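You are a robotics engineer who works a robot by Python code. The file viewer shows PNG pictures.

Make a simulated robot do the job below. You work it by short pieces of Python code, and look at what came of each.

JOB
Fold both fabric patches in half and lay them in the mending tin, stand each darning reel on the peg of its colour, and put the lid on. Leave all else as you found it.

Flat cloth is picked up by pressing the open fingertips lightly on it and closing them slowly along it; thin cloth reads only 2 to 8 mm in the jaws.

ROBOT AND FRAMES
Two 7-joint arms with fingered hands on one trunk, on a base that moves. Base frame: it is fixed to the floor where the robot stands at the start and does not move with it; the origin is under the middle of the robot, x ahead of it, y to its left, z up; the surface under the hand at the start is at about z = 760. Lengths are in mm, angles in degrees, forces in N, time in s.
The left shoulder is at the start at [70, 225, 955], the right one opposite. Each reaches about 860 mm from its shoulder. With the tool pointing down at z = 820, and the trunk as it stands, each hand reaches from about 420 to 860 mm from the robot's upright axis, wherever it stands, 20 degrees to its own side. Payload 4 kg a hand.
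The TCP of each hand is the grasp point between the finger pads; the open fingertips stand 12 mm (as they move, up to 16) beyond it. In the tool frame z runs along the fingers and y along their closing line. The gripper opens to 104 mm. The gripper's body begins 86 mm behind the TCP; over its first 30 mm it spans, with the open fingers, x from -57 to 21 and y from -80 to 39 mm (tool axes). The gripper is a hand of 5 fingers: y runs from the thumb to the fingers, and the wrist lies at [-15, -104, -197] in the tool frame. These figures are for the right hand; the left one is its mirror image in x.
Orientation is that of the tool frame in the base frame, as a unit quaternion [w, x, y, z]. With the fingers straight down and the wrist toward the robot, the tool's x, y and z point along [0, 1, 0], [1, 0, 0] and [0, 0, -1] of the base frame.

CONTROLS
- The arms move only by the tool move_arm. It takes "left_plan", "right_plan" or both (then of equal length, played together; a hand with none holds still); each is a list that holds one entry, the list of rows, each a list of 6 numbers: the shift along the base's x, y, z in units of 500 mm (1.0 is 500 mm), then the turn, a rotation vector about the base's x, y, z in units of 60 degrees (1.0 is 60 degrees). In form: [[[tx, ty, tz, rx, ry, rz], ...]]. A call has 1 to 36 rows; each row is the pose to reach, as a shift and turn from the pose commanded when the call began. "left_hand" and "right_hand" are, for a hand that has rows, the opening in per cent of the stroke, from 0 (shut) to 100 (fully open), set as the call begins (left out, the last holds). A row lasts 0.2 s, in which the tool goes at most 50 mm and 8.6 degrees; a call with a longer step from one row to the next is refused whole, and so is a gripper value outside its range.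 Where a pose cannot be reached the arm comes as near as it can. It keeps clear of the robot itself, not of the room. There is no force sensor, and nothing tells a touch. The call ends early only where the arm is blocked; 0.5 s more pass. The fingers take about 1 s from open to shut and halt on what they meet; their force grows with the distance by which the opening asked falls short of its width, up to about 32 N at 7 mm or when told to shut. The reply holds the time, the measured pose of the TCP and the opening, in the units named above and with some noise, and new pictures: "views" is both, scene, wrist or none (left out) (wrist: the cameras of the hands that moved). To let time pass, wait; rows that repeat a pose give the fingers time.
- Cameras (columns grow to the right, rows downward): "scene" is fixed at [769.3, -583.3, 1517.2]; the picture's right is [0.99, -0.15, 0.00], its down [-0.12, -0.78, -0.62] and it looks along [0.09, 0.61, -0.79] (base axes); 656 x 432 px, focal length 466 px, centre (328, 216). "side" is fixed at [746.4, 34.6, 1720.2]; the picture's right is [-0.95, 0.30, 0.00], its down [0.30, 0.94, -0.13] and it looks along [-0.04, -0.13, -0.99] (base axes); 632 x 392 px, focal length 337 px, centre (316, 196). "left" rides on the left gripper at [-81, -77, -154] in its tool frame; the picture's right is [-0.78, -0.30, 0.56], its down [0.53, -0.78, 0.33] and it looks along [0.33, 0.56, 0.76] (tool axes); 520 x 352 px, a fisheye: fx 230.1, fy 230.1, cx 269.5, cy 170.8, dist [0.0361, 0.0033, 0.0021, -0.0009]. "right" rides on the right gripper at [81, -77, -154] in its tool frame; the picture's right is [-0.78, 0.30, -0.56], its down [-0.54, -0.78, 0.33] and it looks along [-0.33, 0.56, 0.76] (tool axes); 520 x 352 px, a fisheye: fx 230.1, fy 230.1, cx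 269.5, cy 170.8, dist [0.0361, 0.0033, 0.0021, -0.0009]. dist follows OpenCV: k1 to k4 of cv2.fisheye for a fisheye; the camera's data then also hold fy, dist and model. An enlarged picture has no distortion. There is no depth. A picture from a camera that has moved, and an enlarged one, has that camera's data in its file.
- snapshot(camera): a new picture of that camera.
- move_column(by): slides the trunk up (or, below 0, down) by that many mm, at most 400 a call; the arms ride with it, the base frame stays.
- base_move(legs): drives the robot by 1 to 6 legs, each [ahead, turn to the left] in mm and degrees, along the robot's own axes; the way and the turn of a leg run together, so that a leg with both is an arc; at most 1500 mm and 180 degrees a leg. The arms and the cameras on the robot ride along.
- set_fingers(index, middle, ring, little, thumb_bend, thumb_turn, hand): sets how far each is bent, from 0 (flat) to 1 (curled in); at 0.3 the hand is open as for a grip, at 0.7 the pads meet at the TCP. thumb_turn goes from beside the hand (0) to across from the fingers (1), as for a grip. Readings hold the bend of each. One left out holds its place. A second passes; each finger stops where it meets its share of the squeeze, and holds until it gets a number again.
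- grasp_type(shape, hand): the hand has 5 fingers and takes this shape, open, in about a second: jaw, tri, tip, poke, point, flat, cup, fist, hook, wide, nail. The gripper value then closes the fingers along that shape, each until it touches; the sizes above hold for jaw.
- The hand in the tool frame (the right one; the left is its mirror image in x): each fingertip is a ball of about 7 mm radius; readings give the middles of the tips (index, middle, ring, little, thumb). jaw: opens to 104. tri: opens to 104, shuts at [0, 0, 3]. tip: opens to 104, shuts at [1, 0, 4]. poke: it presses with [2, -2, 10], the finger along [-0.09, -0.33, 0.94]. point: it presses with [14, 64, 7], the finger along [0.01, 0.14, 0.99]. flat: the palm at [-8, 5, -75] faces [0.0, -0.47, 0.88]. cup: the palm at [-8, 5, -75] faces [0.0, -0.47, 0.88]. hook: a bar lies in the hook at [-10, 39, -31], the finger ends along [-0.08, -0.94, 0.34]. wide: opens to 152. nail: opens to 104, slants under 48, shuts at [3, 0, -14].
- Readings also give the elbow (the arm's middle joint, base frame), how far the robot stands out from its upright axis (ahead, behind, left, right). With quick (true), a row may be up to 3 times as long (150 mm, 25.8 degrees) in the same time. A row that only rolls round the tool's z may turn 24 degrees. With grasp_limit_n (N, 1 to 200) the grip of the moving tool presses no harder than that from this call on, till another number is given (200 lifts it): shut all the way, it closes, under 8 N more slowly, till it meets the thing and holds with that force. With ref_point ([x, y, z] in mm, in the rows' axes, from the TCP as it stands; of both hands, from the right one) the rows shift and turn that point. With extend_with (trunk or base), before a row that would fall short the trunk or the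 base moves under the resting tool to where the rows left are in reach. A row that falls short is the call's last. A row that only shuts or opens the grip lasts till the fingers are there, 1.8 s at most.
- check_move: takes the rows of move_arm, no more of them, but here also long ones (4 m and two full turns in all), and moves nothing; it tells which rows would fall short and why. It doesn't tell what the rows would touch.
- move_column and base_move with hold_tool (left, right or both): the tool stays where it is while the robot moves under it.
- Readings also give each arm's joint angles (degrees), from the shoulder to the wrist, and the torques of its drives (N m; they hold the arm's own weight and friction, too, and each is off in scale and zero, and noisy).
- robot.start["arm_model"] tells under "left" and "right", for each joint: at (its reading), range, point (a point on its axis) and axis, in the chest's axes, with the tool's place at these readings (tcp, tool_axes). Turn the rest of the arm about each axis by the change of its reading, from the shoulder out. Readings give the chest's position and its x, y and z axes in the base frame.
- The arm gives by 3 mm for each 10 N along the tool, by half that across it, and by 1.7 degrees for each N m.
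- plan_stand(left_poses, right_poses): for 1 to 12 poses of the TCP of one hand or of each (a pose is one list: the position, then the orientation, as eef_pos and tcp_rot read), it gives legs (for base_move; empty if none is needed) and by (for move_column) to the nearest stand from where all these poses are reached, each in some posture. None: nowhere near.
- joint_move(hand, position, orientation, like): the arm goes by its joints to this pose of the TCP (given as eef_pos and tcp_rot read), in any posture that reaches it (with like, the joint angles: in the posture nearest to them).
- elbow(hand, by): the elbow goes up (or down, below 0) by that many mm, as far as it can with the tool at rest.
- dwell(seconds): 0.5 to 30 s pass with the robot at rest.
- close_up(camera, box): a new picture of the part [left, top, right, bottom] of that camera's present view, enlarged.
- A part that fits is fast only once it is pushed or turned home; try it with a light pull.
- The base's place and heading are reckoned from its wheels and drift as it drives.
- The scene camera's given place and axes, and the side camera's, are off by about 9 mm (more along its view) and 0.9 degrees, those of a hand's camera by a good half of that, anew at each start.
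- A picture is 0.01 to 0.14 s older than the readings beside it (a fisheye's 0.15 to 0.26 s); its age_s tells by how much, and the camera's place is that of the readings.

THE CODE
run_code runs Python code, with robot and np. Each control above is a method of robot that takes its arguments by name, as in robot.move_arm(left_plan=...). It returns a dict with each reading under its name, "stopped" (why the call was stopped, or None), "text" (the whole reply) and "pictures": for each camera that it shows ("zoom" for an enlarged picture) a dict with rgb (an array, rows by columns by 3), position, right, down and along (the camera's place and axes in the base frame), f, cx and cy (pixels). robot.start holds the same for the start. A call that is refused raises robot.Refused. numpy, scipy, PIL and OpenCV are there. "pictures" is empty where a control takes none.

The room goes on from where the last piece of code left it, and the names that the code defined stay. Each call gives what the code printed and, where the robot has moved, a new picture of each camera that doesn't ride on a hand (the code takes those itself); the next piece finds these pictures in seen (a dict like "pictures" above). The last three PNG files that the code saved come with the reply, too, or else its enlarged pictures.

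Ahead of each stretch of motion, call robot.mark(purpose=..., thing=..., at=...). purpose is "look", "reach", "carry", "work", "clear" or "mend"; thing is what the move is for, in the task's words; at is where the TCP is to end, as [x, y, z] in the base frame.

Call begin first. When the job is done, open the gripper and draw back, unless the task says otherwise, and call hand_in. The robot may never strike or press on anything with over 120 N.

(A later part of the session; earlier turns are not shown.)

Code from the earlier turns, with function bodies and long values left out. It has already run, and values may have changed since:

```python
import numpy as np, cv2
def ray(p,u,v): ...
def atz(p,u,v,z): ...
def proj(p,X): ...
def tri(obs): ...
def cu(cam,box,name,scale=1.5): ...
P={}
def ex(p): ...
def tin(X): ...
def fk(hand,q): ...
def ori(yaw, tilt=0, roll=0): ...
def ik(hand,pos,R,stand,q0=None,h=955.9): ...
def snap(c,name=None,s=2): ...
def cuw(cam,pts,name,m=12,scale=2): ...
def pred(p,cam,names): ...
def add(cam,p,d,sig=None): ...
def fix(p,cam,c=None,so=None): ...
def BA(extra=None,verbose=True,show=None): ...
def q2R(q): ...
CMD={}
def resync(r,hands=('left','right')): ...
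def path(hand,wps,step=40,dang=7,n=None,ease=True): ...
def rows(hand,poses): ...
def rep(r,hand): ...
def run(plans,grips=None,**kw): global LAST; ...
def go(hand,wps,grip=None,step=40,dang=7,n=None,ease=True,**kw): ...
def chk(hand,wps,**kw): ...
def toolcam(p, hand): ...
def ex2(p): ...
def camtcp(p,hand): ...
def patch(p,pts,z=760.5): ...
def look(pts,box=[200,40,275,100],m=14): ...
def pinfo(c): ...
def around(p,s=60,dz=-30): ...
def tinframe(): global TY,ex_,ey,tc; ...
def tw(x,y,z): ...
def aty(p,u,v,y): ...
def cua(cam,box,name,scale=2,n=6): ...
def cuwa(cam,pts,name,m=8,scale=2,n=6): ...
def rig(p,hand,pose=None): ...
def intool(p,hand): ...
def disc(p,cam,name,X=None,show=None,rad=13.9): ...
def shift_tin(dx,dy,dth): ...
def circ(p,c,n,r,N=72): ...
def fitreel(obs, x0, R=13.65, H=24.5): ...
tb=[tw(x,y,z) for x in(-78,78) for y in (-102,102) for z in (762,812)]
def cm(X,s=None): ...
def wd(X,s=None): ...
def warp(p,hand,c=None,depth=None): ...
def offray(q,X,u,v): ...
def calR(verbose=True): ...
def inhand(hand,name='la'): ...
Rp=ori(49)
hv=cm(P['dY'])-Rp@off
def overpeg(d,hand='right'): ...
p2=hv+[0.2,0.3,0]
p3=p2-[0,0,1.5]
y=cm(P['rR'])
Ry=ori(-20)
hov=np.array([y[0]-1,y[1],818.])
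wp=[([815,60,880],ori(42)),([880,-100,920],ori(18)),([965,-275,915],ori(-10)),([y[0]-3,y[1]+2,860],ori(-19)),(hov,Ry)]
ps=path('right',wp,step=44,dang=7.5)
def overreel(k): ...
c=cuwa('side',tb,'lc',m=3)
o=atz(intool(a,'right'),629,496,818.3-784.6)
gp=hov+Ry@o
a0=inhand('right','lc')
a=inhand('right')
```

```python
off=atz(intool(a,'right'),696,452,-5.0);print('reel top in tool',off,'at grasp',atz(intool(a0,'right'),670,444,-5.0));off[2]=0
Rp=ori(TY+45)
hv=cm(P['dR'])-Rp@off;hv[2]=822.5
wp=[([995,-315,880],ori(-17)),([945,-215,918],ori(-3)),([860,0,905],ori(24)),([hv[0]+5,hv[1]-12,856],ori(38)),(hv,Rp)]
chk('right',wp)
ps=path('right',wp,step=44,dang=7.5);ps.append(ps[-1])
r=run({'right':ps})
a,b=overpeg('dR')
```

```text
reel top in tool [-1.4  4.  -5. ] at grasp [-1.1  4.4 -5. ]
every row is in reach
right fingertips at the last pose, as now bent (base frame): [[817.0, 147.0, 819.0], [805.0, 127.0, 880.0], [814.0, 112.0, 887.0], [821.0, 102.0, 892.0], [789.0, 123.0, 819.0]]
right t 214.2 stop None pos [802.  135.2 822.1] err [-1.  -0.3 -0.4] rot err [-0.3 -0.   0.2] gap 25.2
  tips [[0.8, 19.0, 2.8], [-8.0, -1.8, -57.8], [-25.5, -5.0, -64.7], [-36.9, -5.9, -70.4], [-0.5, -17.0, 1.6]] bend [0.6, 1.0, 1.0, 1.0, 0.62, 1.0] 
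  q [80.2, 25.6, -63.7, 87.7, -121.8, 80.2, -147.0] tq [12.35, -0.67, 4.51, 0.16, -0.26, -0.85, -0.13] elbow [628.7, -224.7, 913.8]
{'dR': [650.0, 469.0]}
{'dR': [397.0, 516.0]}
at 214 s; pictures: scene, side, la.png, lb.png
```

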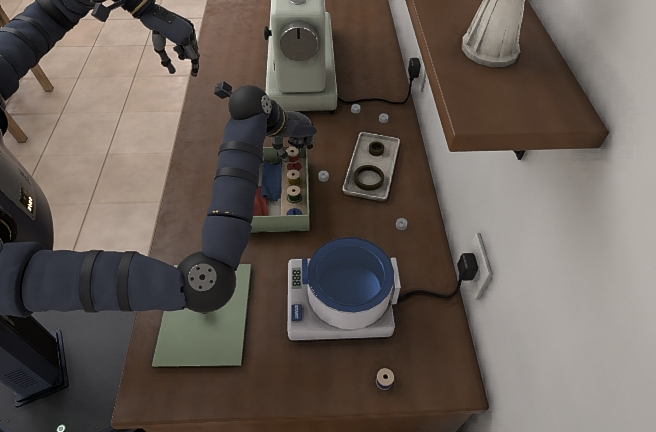

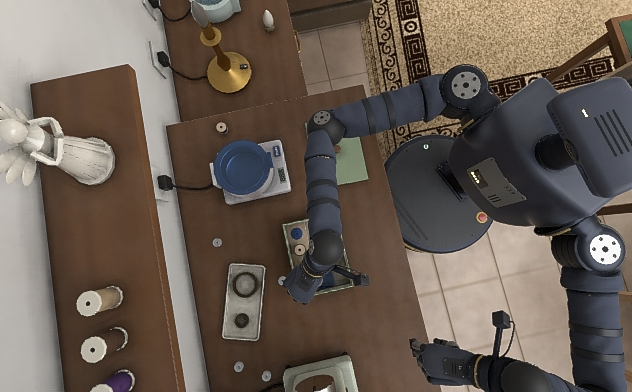

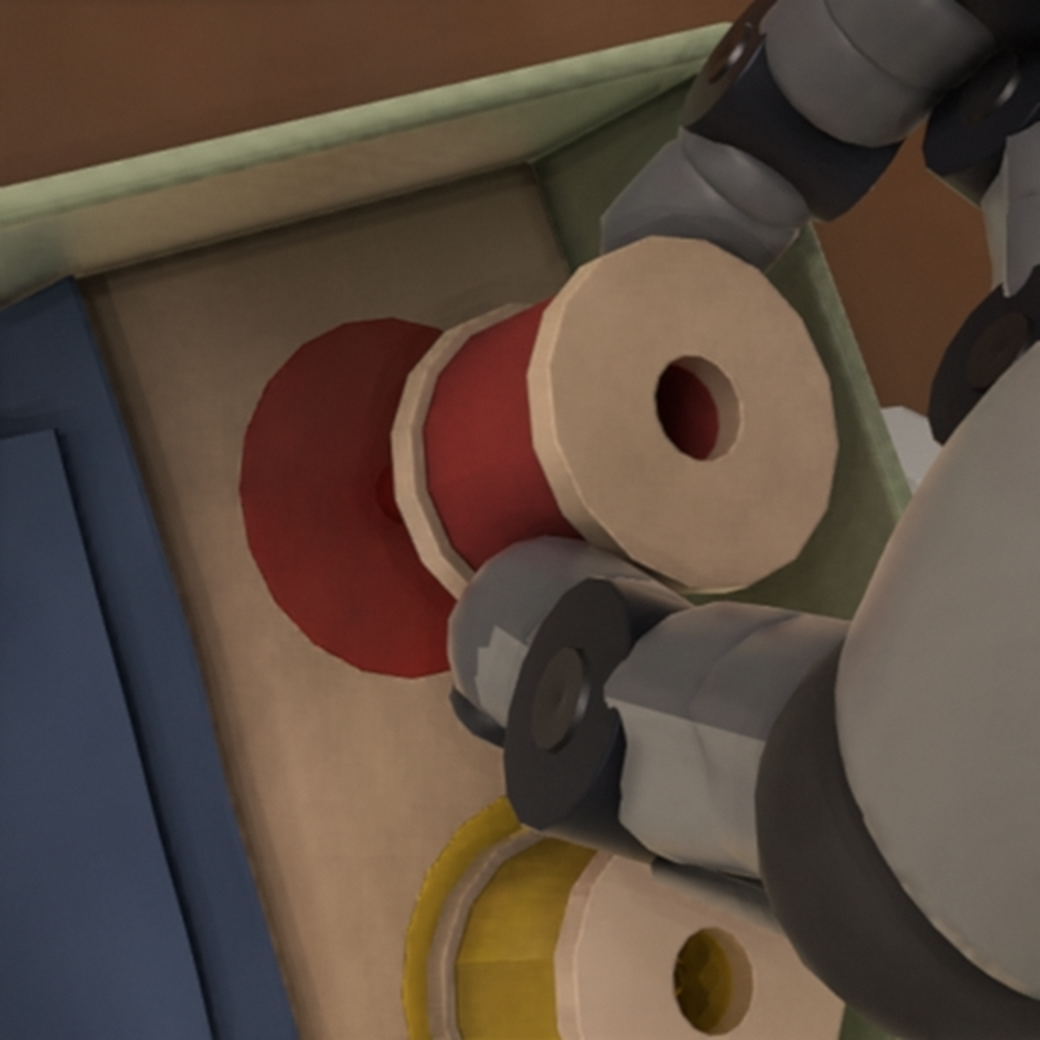

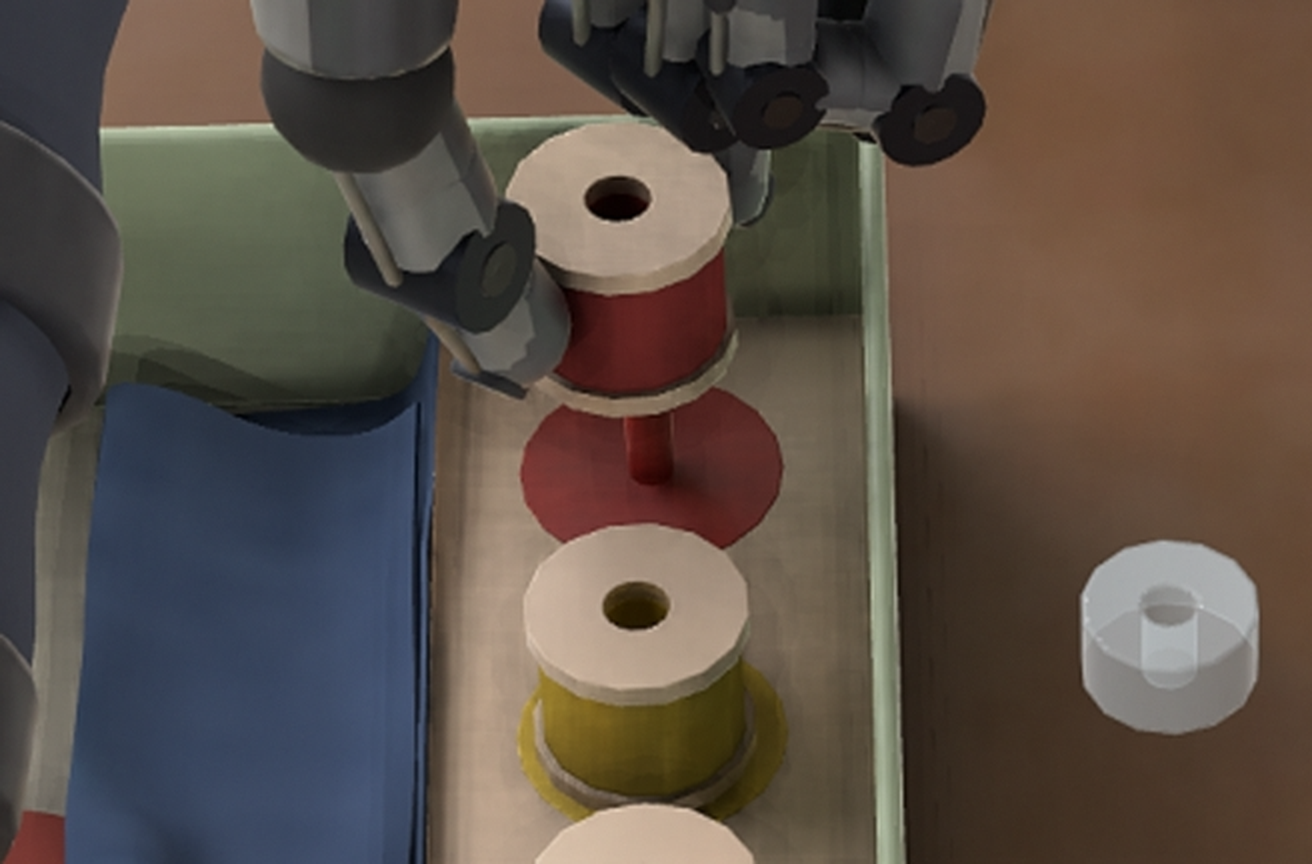

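```python
Bq=fix(b,'scene');Ar=fix(rig(a,'right'),'right')
C,rad,inl,uv=disc(rig(a,'right'),'right','dR',X=atz(Ar,402,496,778.8),rad=16.5);print('disc by hand cam',C-P['dR'],rad,inl,uv)
for z in (826,827,828): print(z,atz(Bq,617,198,z)-P['dR'],'hand rel disc',atz(Ar,699,408,z)-C)
print('in tool',atz(intool(a,'right'),699,408,-5))
Ar2=dict(Ar);Ar2['position']=Ar['position']-(C-P['dR'])
print(tri([(Ar2,699,408),(Bq,617,198)])[0]-P['dR'])
bot,n=fitreel([(Bq,0,[(620,418),(570,406),(680,406),(722,376),(738,338)]),(Bq,24.5,[(731,200),(617,123),(507,195),(545,140),(620,280),(700,253)]),(Bq,24.5,[(584,198),(651,198),(617,175),(617,221)],4.05),
  (Ar2,24.5,[(656,402),(743,415),(692,355),(706,461)],4.05),(Ar2,0,[(390,445),(394,495),(420,560),(455,597),(410,378),(450,328)])],P['dR']+[0,0,25]);print(bot-P['dR'])
```

```text
disc by hand cam [1.4 1.7 0. ] 16.819854802402737 0.6555555555555556 [401.7 493.4]
826 [-2.1  1.2 47.2] hand rel disc [-0.6 -1.7 47.2]
827 [-2.1  0.2 48.2] hand rel disc [-1.4 -1.6 48.2]
828 [-2.2 -0.9 49.2] hand rel disc [-2.2 -1.5 49.2]
in tool [-1.5  4.  -5. ]
[-2.3 -1.4 49.6]
bottom [804.1 137.1 803.7] top [804.3 136.9 828.2] tilt deg [ 0.3 -0.5] rms 0.27
[-2.3 -1.2 24.9]
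at 214 s; pictures: none, as the robot has not moved
```

```python
p1=hv+[2.1,1.1,-4];p2=p1.copy();p2[2]=807
r=go('right',[(p1,Rp),(p2,Rp)],step=5.5)
a,b=overpeg('dR')
```

```text
right t 215.4 stop None pos [804.3 135.8 805.9] err [-0.8 -0.8 -1.1] rot err [-0.3 -0.   0.2] gap 25.2
  tips [[0.8, 19.0, 2.8], [-8.0, -1.8, -57.8], [-25.5, -5.0, -64.7], [-36.9, -5.9, -70.4], [-0.5, -17.0, 1.6]] bend [0.6, 1.0, 1.0, 1.0, 0.62, 1.0] 
  q [78.8, 25.8, -64.4, 87.5, -122.7, 78.6, -147.0] tq [12.48, 0.42, 4.67, 0.48, -0.2, -0.78, -0.09] elbow [625.9, -223.3, 906.9]
{'dR': [650.0, 425.0]}
{'dR': [431.0, 518.0]}
at 215 s; pictures: scene, side, la.png, lb.png
```

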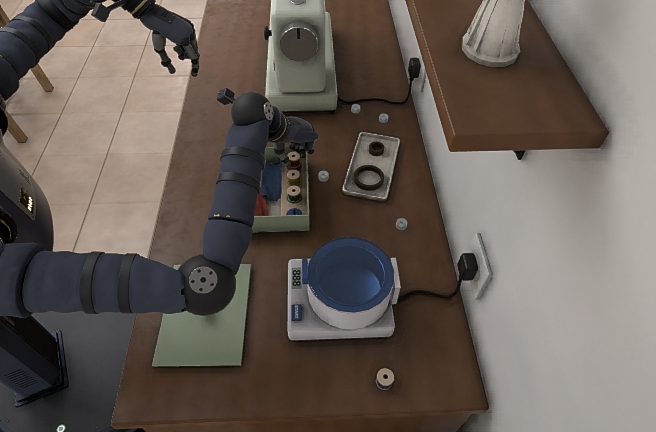

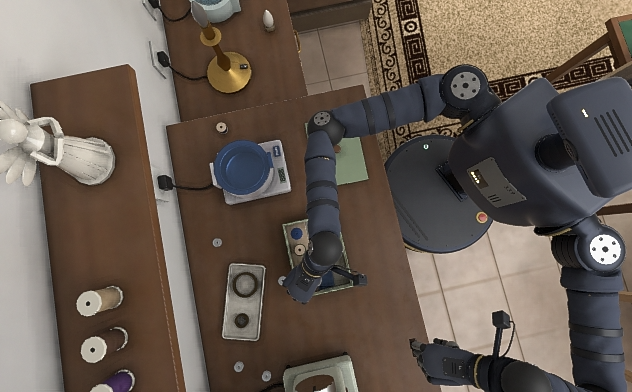

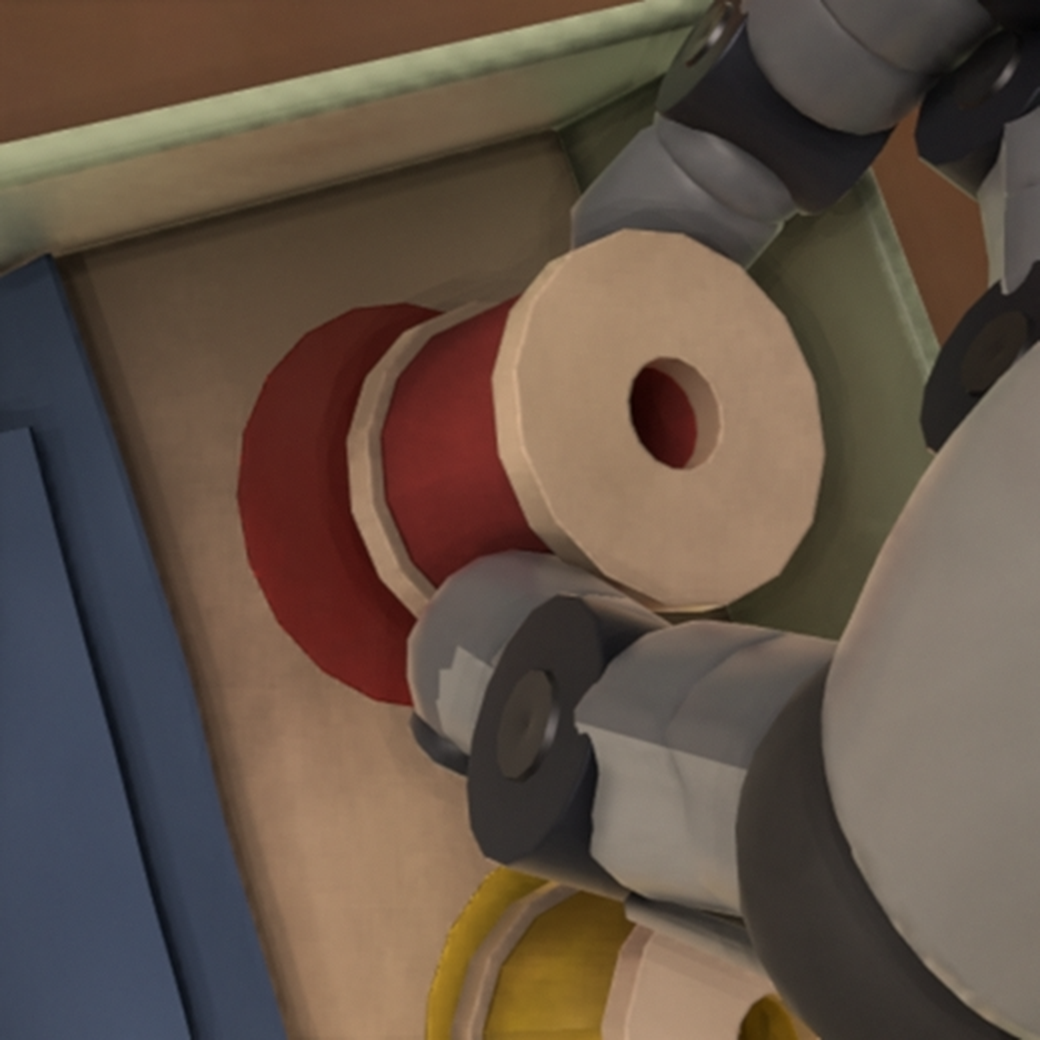

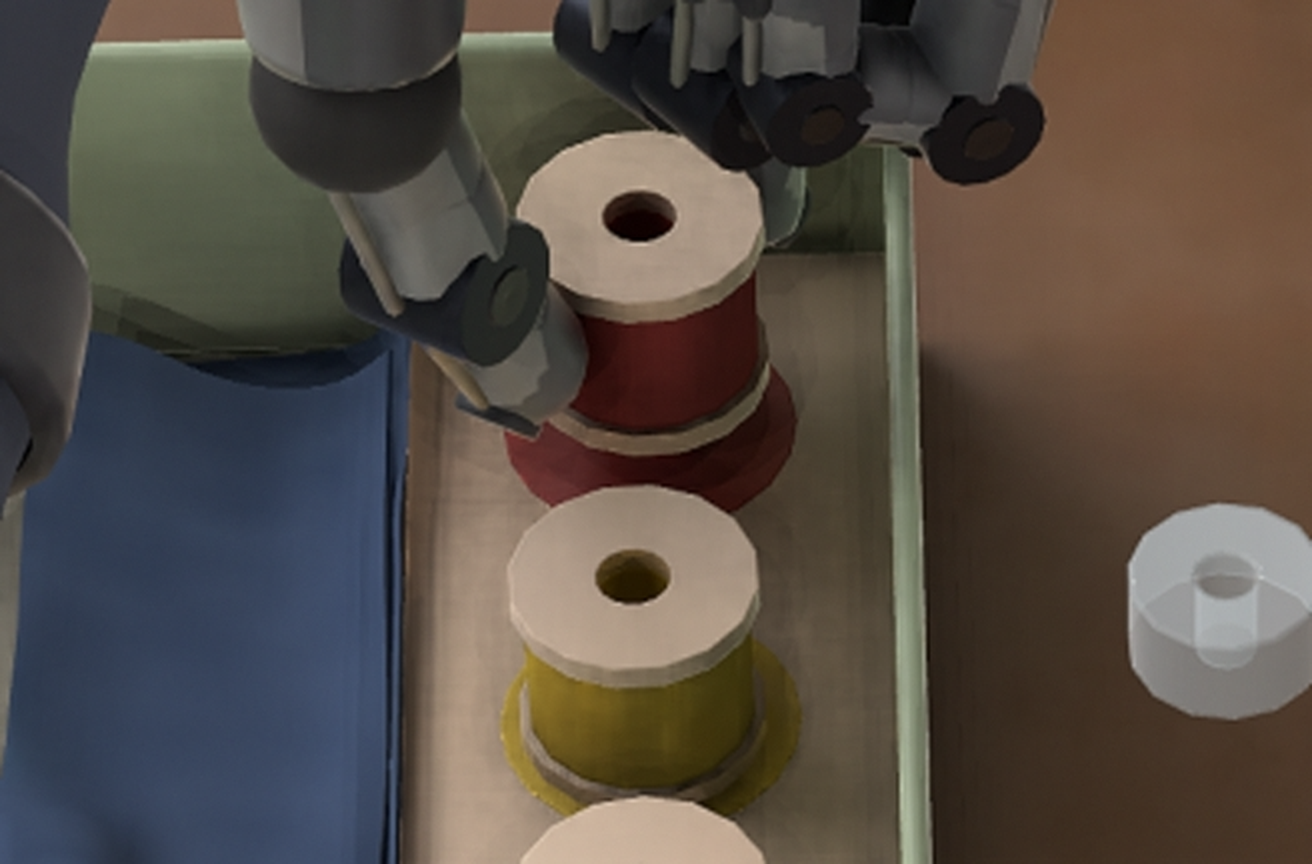

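```python
robot.mark(purpose='clear',thing='red darning reel',at=[p2[0],p2[1],845])
r=run({'right':[(p2,Rp)]*3},{'right':31})
a,b=overpeg('dR')
```

```text
right t 216.9 stop None pos [804.4 135.7 806.2] err [-0.7 -0.9 -0.8] rot err [-0.3 -0.   0.2] gap 30.4
  tips [[-0.4, 22.7, 5.3], [-8.4, -4.1, -47.4], [-26.0, -7.2, -56.7], [-36.0, -8.1, -63.8], [0.1, -24.4, 3.3]] bend [0.57, 0.94, 0.96, 0.97, 0.57, 1.0] 
  q [78.8, 25.8, -64.4, 87.5, -122.7, 78.6, -147.0] tq [12.52, -0.27, 4.68, 0.37, -0.18, -0.72, -0.11] elbow [625.9, -223.3, 906.9]
{'dR': [650.0, 425.0]}
{'dR': [443.0, 517.0]}
at 217 s; pictures: scene, side, la.png, lb.png
```

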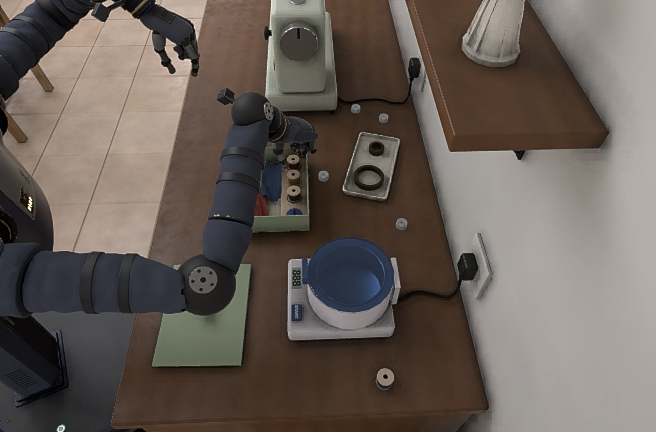

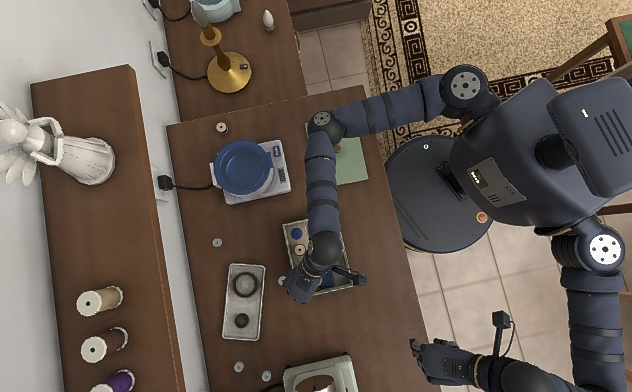

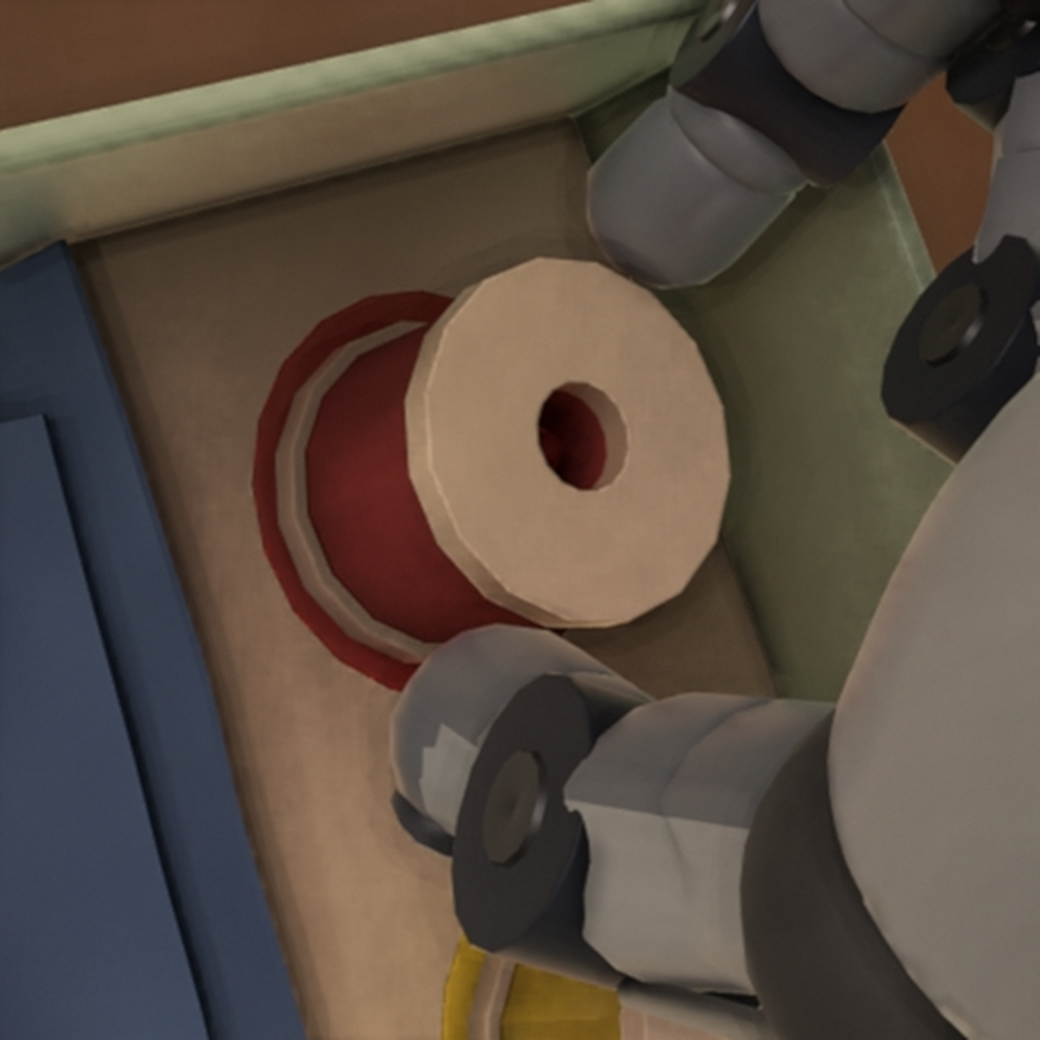

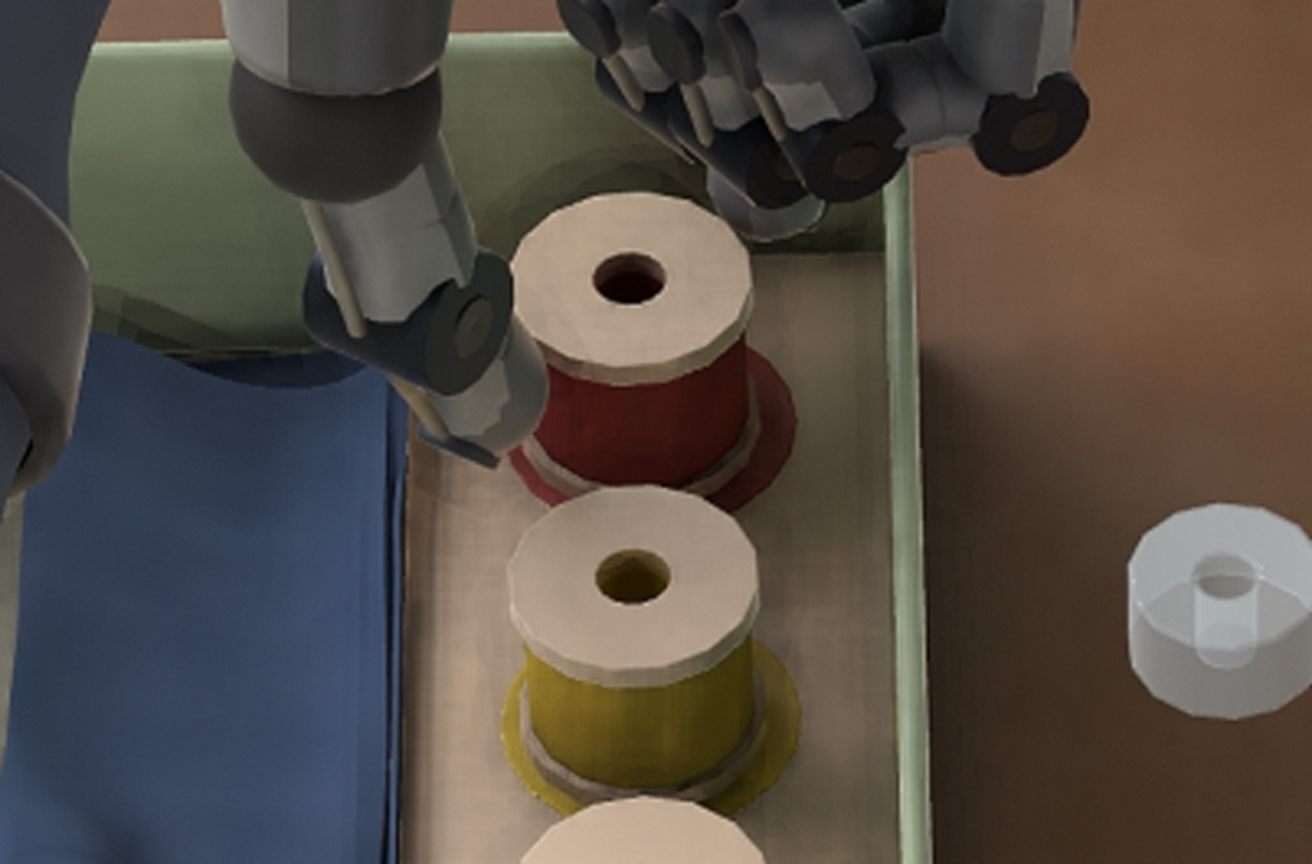

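```python
r=go('right',[(p2+[0,0,32],Rp)],step=20,ease=False)
y=cm(P['rB']);Ry=ori(-35);hov=np.array([y[0],y[1]-0.5,818.])
robot.mark(purpose='reach',thing='blue darning reel',at=[y[0],y[1],780])
wp=[([818,95,882],ori(33)),([860,-100,918],ori(4)),([898,-305,912],ori(-26)),([y[0]-1,y[1]+2,860],ori(-34)),(hov,Ry)]
chk('right',wp)
ps=path('right',wp,step=44,dang=7.5);ps.append(ps[-1])
r=run({'right':ps},{'right':44})
a,b=overreel('rB')
c=cuwa('side',tb,'lc',m=3)
hb=cm(P['dB'])
chk('right',[([895,-310,905],ori(-37)),([830,-100,905],ori(-45)),([hb[0],hb[1],822],ori(TY-45)),([hb[0],hb[1],806],ori(TY-45))])
```

```text
right t 217.9 stop None pos [802.3 134.6 838.9] err [-2.8 -2.  -0.1] rot err [-0.3 -0.   0.2] gap 30.5
  tips [[-0.4, 22.7, 5.3], [-8.4, -4.1, -47.4], [-25.4, -7.3, -54.8], [-36.2, -8.4, -61.4], [0.1, -24.4, 3.3]] bend [0.57, 0.93, 0.95, 0.96, 0.57, 1.0] 
  q [82.1, 25.2, -63.4, 86.7, -120.4, 81.3, -147.4] tq [12.39, -0.69, 4.56, 0.17, -0.18, -0.79, -0.13] elbow [628.2, -220.1, 924.4]
every row is in reach
right fingertips at the last pose, as now bent (base frame): [[927.0, -375.0, 812.0], [900.0, -367.0, 865.0], [888.0, -378.0, 872.0], [881.0, -387.0, 879.0], [888.0, -348.0, 814.0]]
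right t 221.8 stop None pos [ 907.6 -362.   817. ] err [-1.6 -1.5 -1. ] rot err [-0.2  0.  -0.1] gap 45.7
  tips [[0.3, 29.4, 4.3], [-8.4, -3.7, -46.5], [-25.4, -7.3, -54.8], [-36.2, -8.4, -61.4], [-0.3, -30.1, 3.7]] bend [0.52, 0.93, 0.95, 0.96, 0.53, 1.0] 
  q [77.4, 67.2, -60.7, 78.7, -130.7, 86.6, -122.0] tq [8.92, 3.69, 4.57, 0.15, -0.32, -0.33, -0.15] elbow [527.0, -437.1, 933.9]
{'rB': [623.0, 434.0]}
{'rB': [659.0, 387.0]}
every row is in reach
right fingertips at the last pose, as now bent (base frame): [[812.0, -25.0, 801.0], [784.0, -5.0, 852.0], [769.0, -13.0, 860.0], [760.0, -19.0, 867.0], [774.0, 21.0, 802.0]]
at 222 s; pictures: scene, side, la.png, lb.png, lc.png
```

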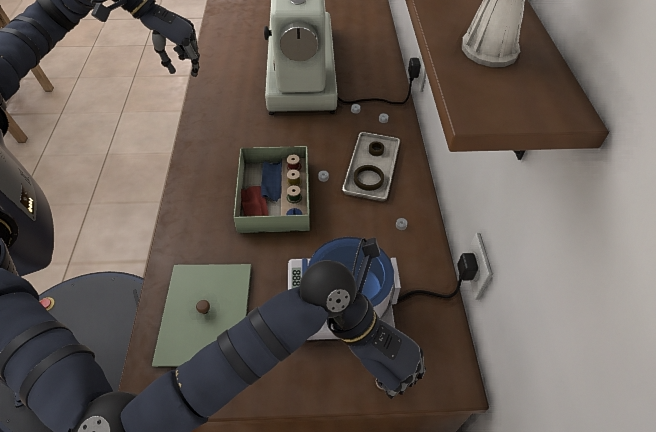

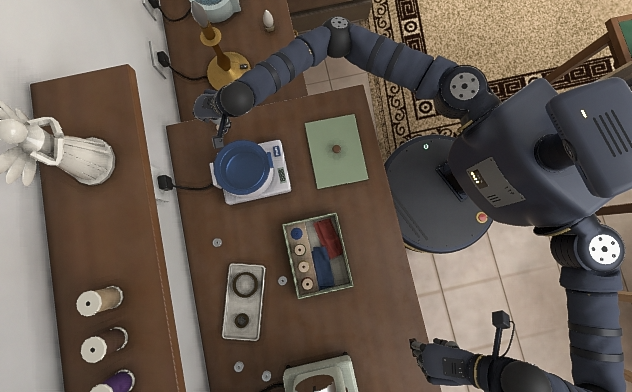

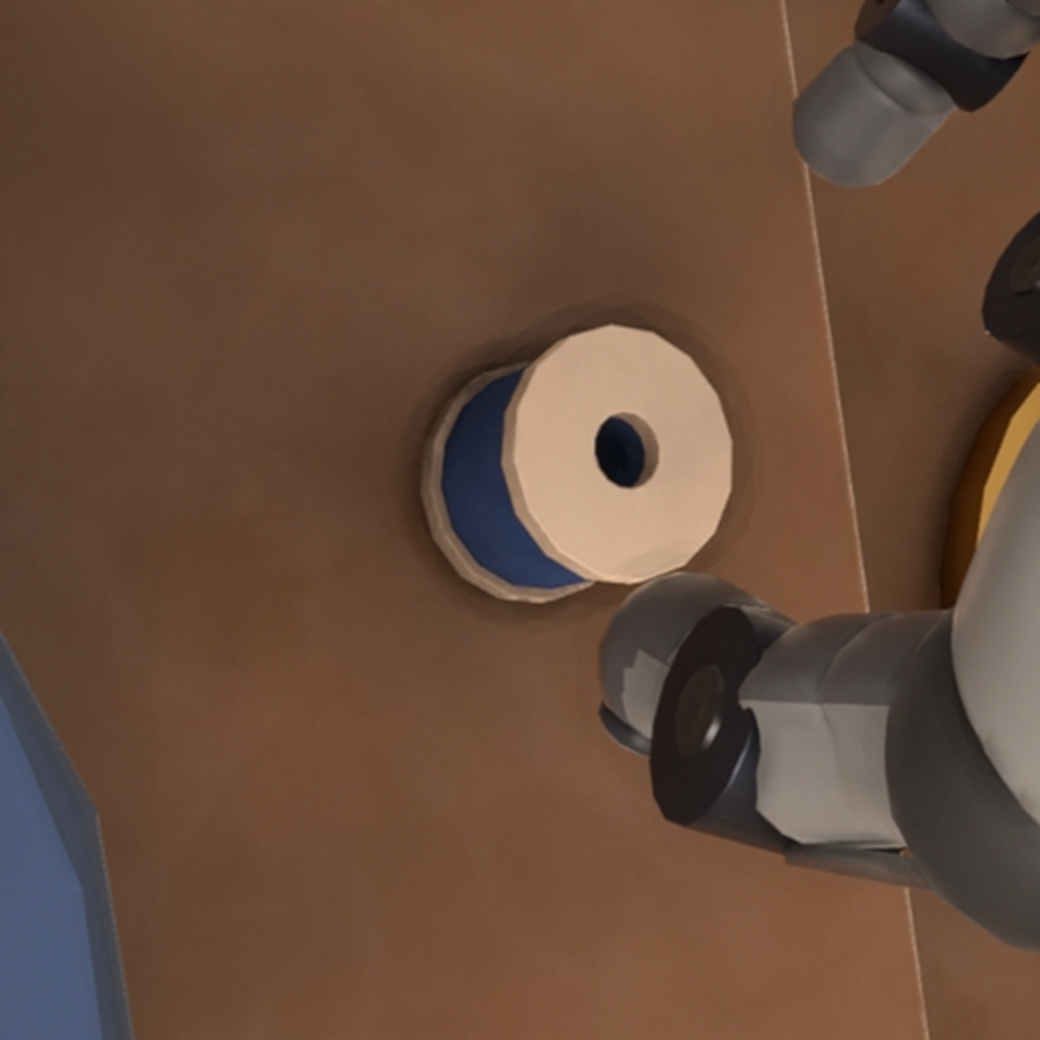

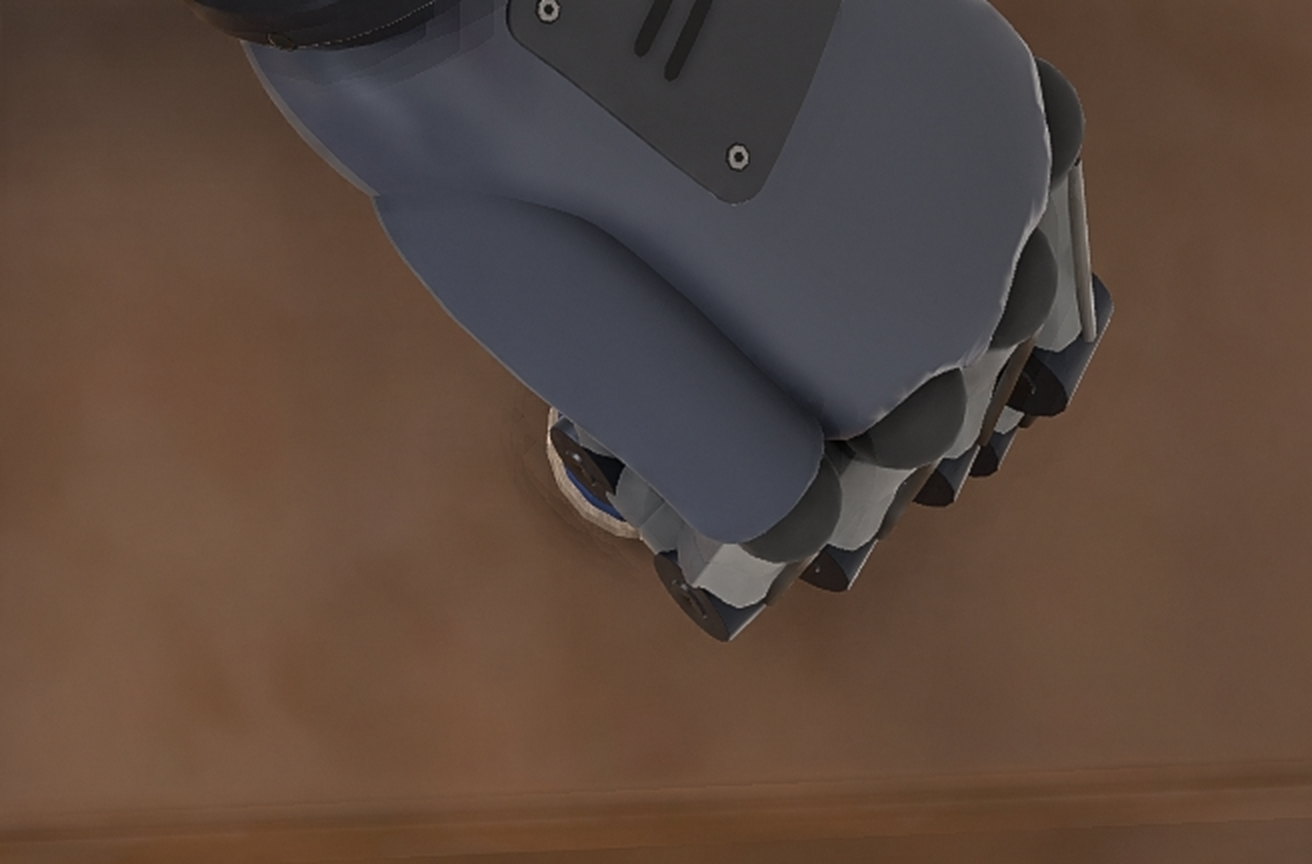

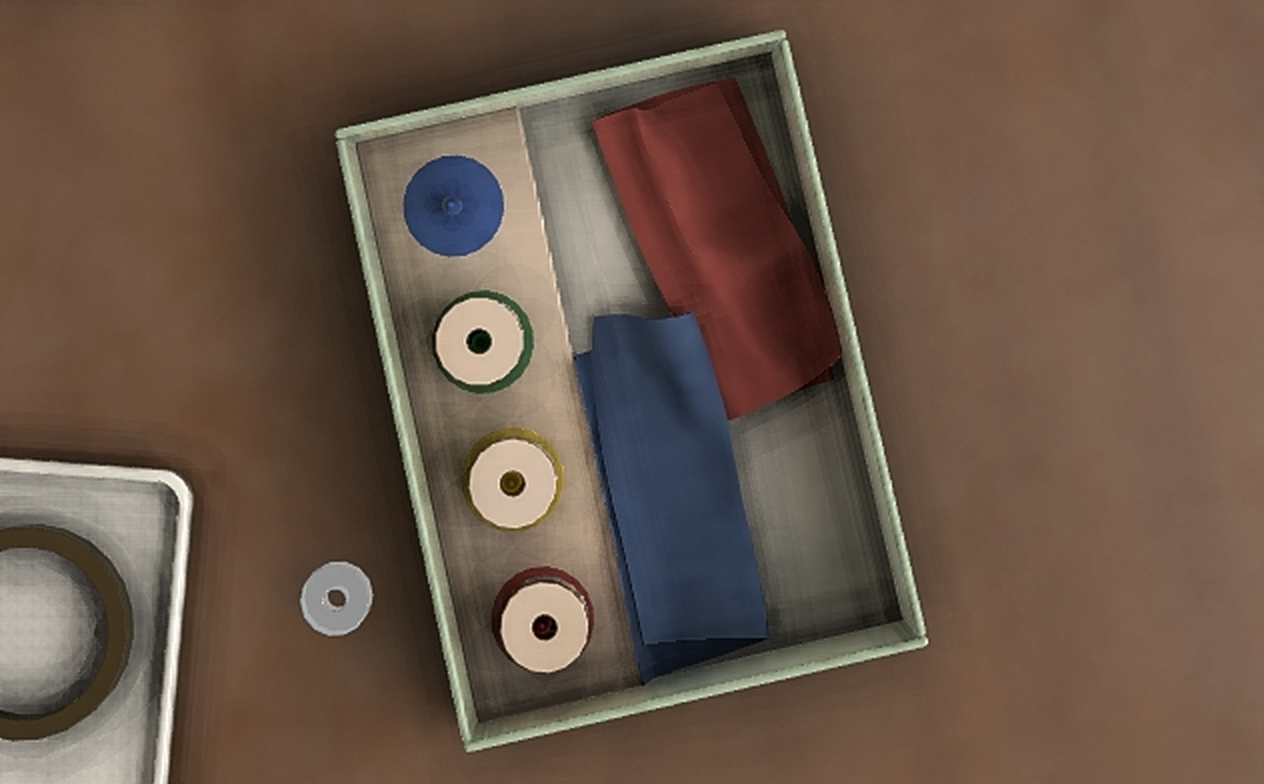

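```python
o=atz(intool(a,'right'),627,450,817.3-784.6);print('reel in tool',o)
o[2]=0
gp=hov+Ry@o;gp[2]=779.8
r=go('right',[(gp+[0,0,22],Ry),(gp,Ry)],step=18)
r=run({'right':[CMD['right']]},{'right':0},grasp_limit_n=15)
a0=inhand('right','lc')
```

```text
reel in tool [-0.8 -1.7 32.7]
right t 222.9 stop None pos [ 906.4 -360.8  778.6] err [-1.  -0.6 -1.2] rot err [-0.2  0.  -0.1] gap 45.7
  tips [[0.3, 29.4, 4.3], [-8.4, -3.7, -46.5], [-25.4, -7.3, -54.8], [-36.2, -8.4, -61.4], [-0.3, -30.1, 3.7]] bend [0.52, 0.93, 0.95, 0.96, 0.53, 1.0] 
  q [73.0, 68.1, -61.8, 80.1, -131.1, 82.4, -118.8] tq [8.95, 3.94, 4.7, -0.18, -0.4, -0.29, -0.14] elbow [517.8, -439.3, 923.7]
right t 224.8 stop None pos [ 906.4 -360.8  778.8] err [-1.  -0.6 -1. ] rot err [-0.2  0.  -0.1] gap 24.8
  tips [[0.3, 17.4, 4.2], [-8.8, -1.9, -53.3], [-24.9, -6.9, -59.9], [-35.4, -8.2, -66.5], [-0.2, -19.6, 3.1]] bend [0.62, 0.96, 0.98, 1.0, 0.6, 1.0] 
  q [73.1, 68.1, -61.8, 80.0, -131.1, 82.5, -118.8] tq [8.58, 4.56, 4.65, 0.01, -0.4, -0.42, -0.11] elbow [517.8, -439.3, 923.7]
at 225 s; pictures: scene, side, lc.png
```

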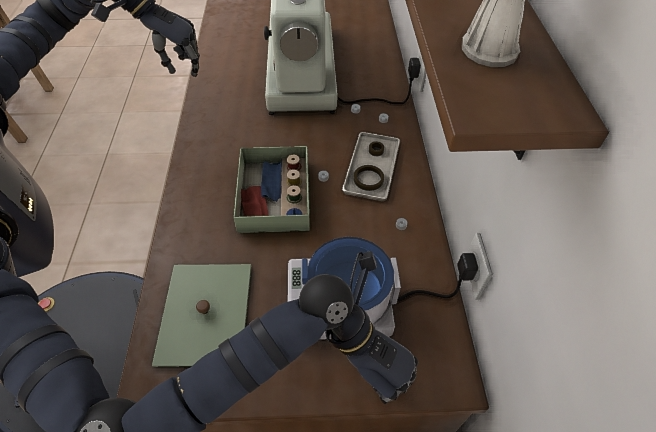

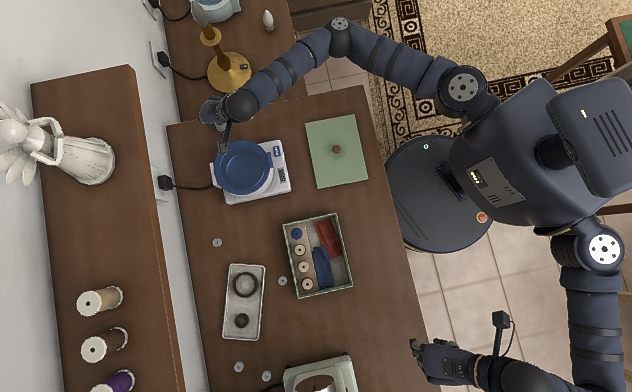

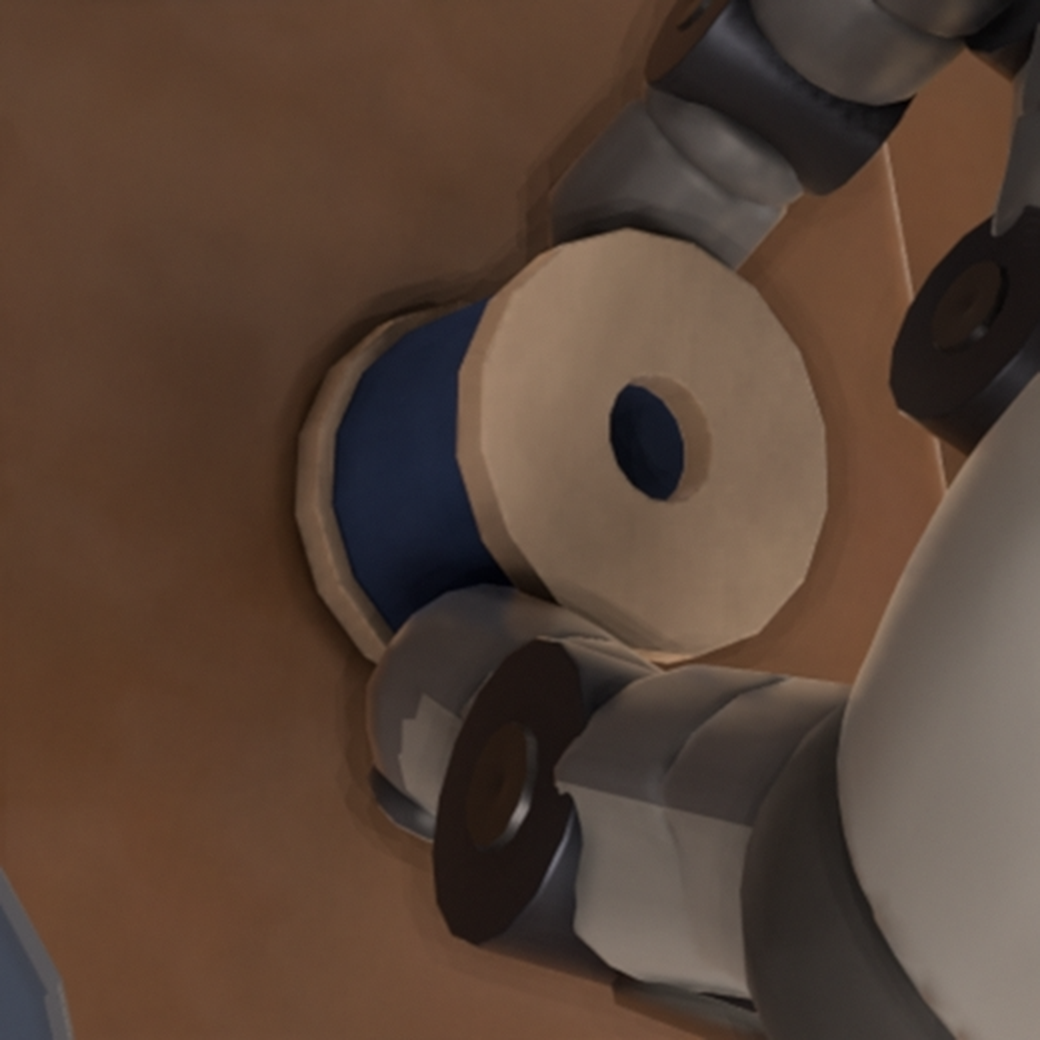

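```python
off=atz(intool(a0,'right'),661,438,-5.8);print('reel top in tool',off);off[2]=0;off[1]-=0.8
Rp=ori(TY-45)
hv=cm(P['dB'])-Rp@off+[0.5,0.3,0];hv[2]=823
robot.mark(purpose='carry',thing='blue darning reel',at=[hv[0],hv[1],807])
wp=[(gp+[0,0,50],Ry),([900,-340,890],ori(-36)),([868,-240,918],ori(-40)),([822,-95,905],ori(-46)),([hv[0]+3,hv[1]-9,856],ori(TY-44.5)),(hv,Rp)]
chk('right',wp)
ps=path('right',wp,step=42,dang=7.5);ps.append(ps[-1])
r=run({'right':ps})
a,b=overpeg('dB')
c=cuwa('side',around(P['dB'],40,0),'lc')
```

```text
reel top in tool [-0.9  0.7 -5.8]
every row is in reach
right fingertips at the last pose, as now bent (base frame): [[806.0, -15.0, 818.0], [785.0, -4.0, 875.0], [771.0, -12.0, 882.0], [762.0, -18.0, 889.0], [782.0, 13.0, 819.0]]
right t 228.5 stop None pos [793.7  -1.9 822.8] err [-1.8 -1.8 -0.2] rot err [-0.3  0.   0.3] gap 24.7
  tips [[0.3, 17.4, 4.2], [-8.8, -1.3, -59.1], [-24.6, -5.3, -65.6], [-36.3, -4.7, -70.4], [-0.2, -19.6, 3.1]] bend [0.62, 1.0, 1.0, 1.0, 0.6, 1.0] 
  q [115.5, 24.8, -114.6, 89.8, -97.0, 99.6, -54.4] tq [11.57, -0.38, 4.06, -2.84, -0.34, 0.56, -0.18] elbow [604.4, -226.5, 1080.6]
{'dB': [647.0, 439.0]}
{'dB': [427.0, 515.0]}
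at 229 s; pictures: scene, side, la.png, lb.png, lc.png
```

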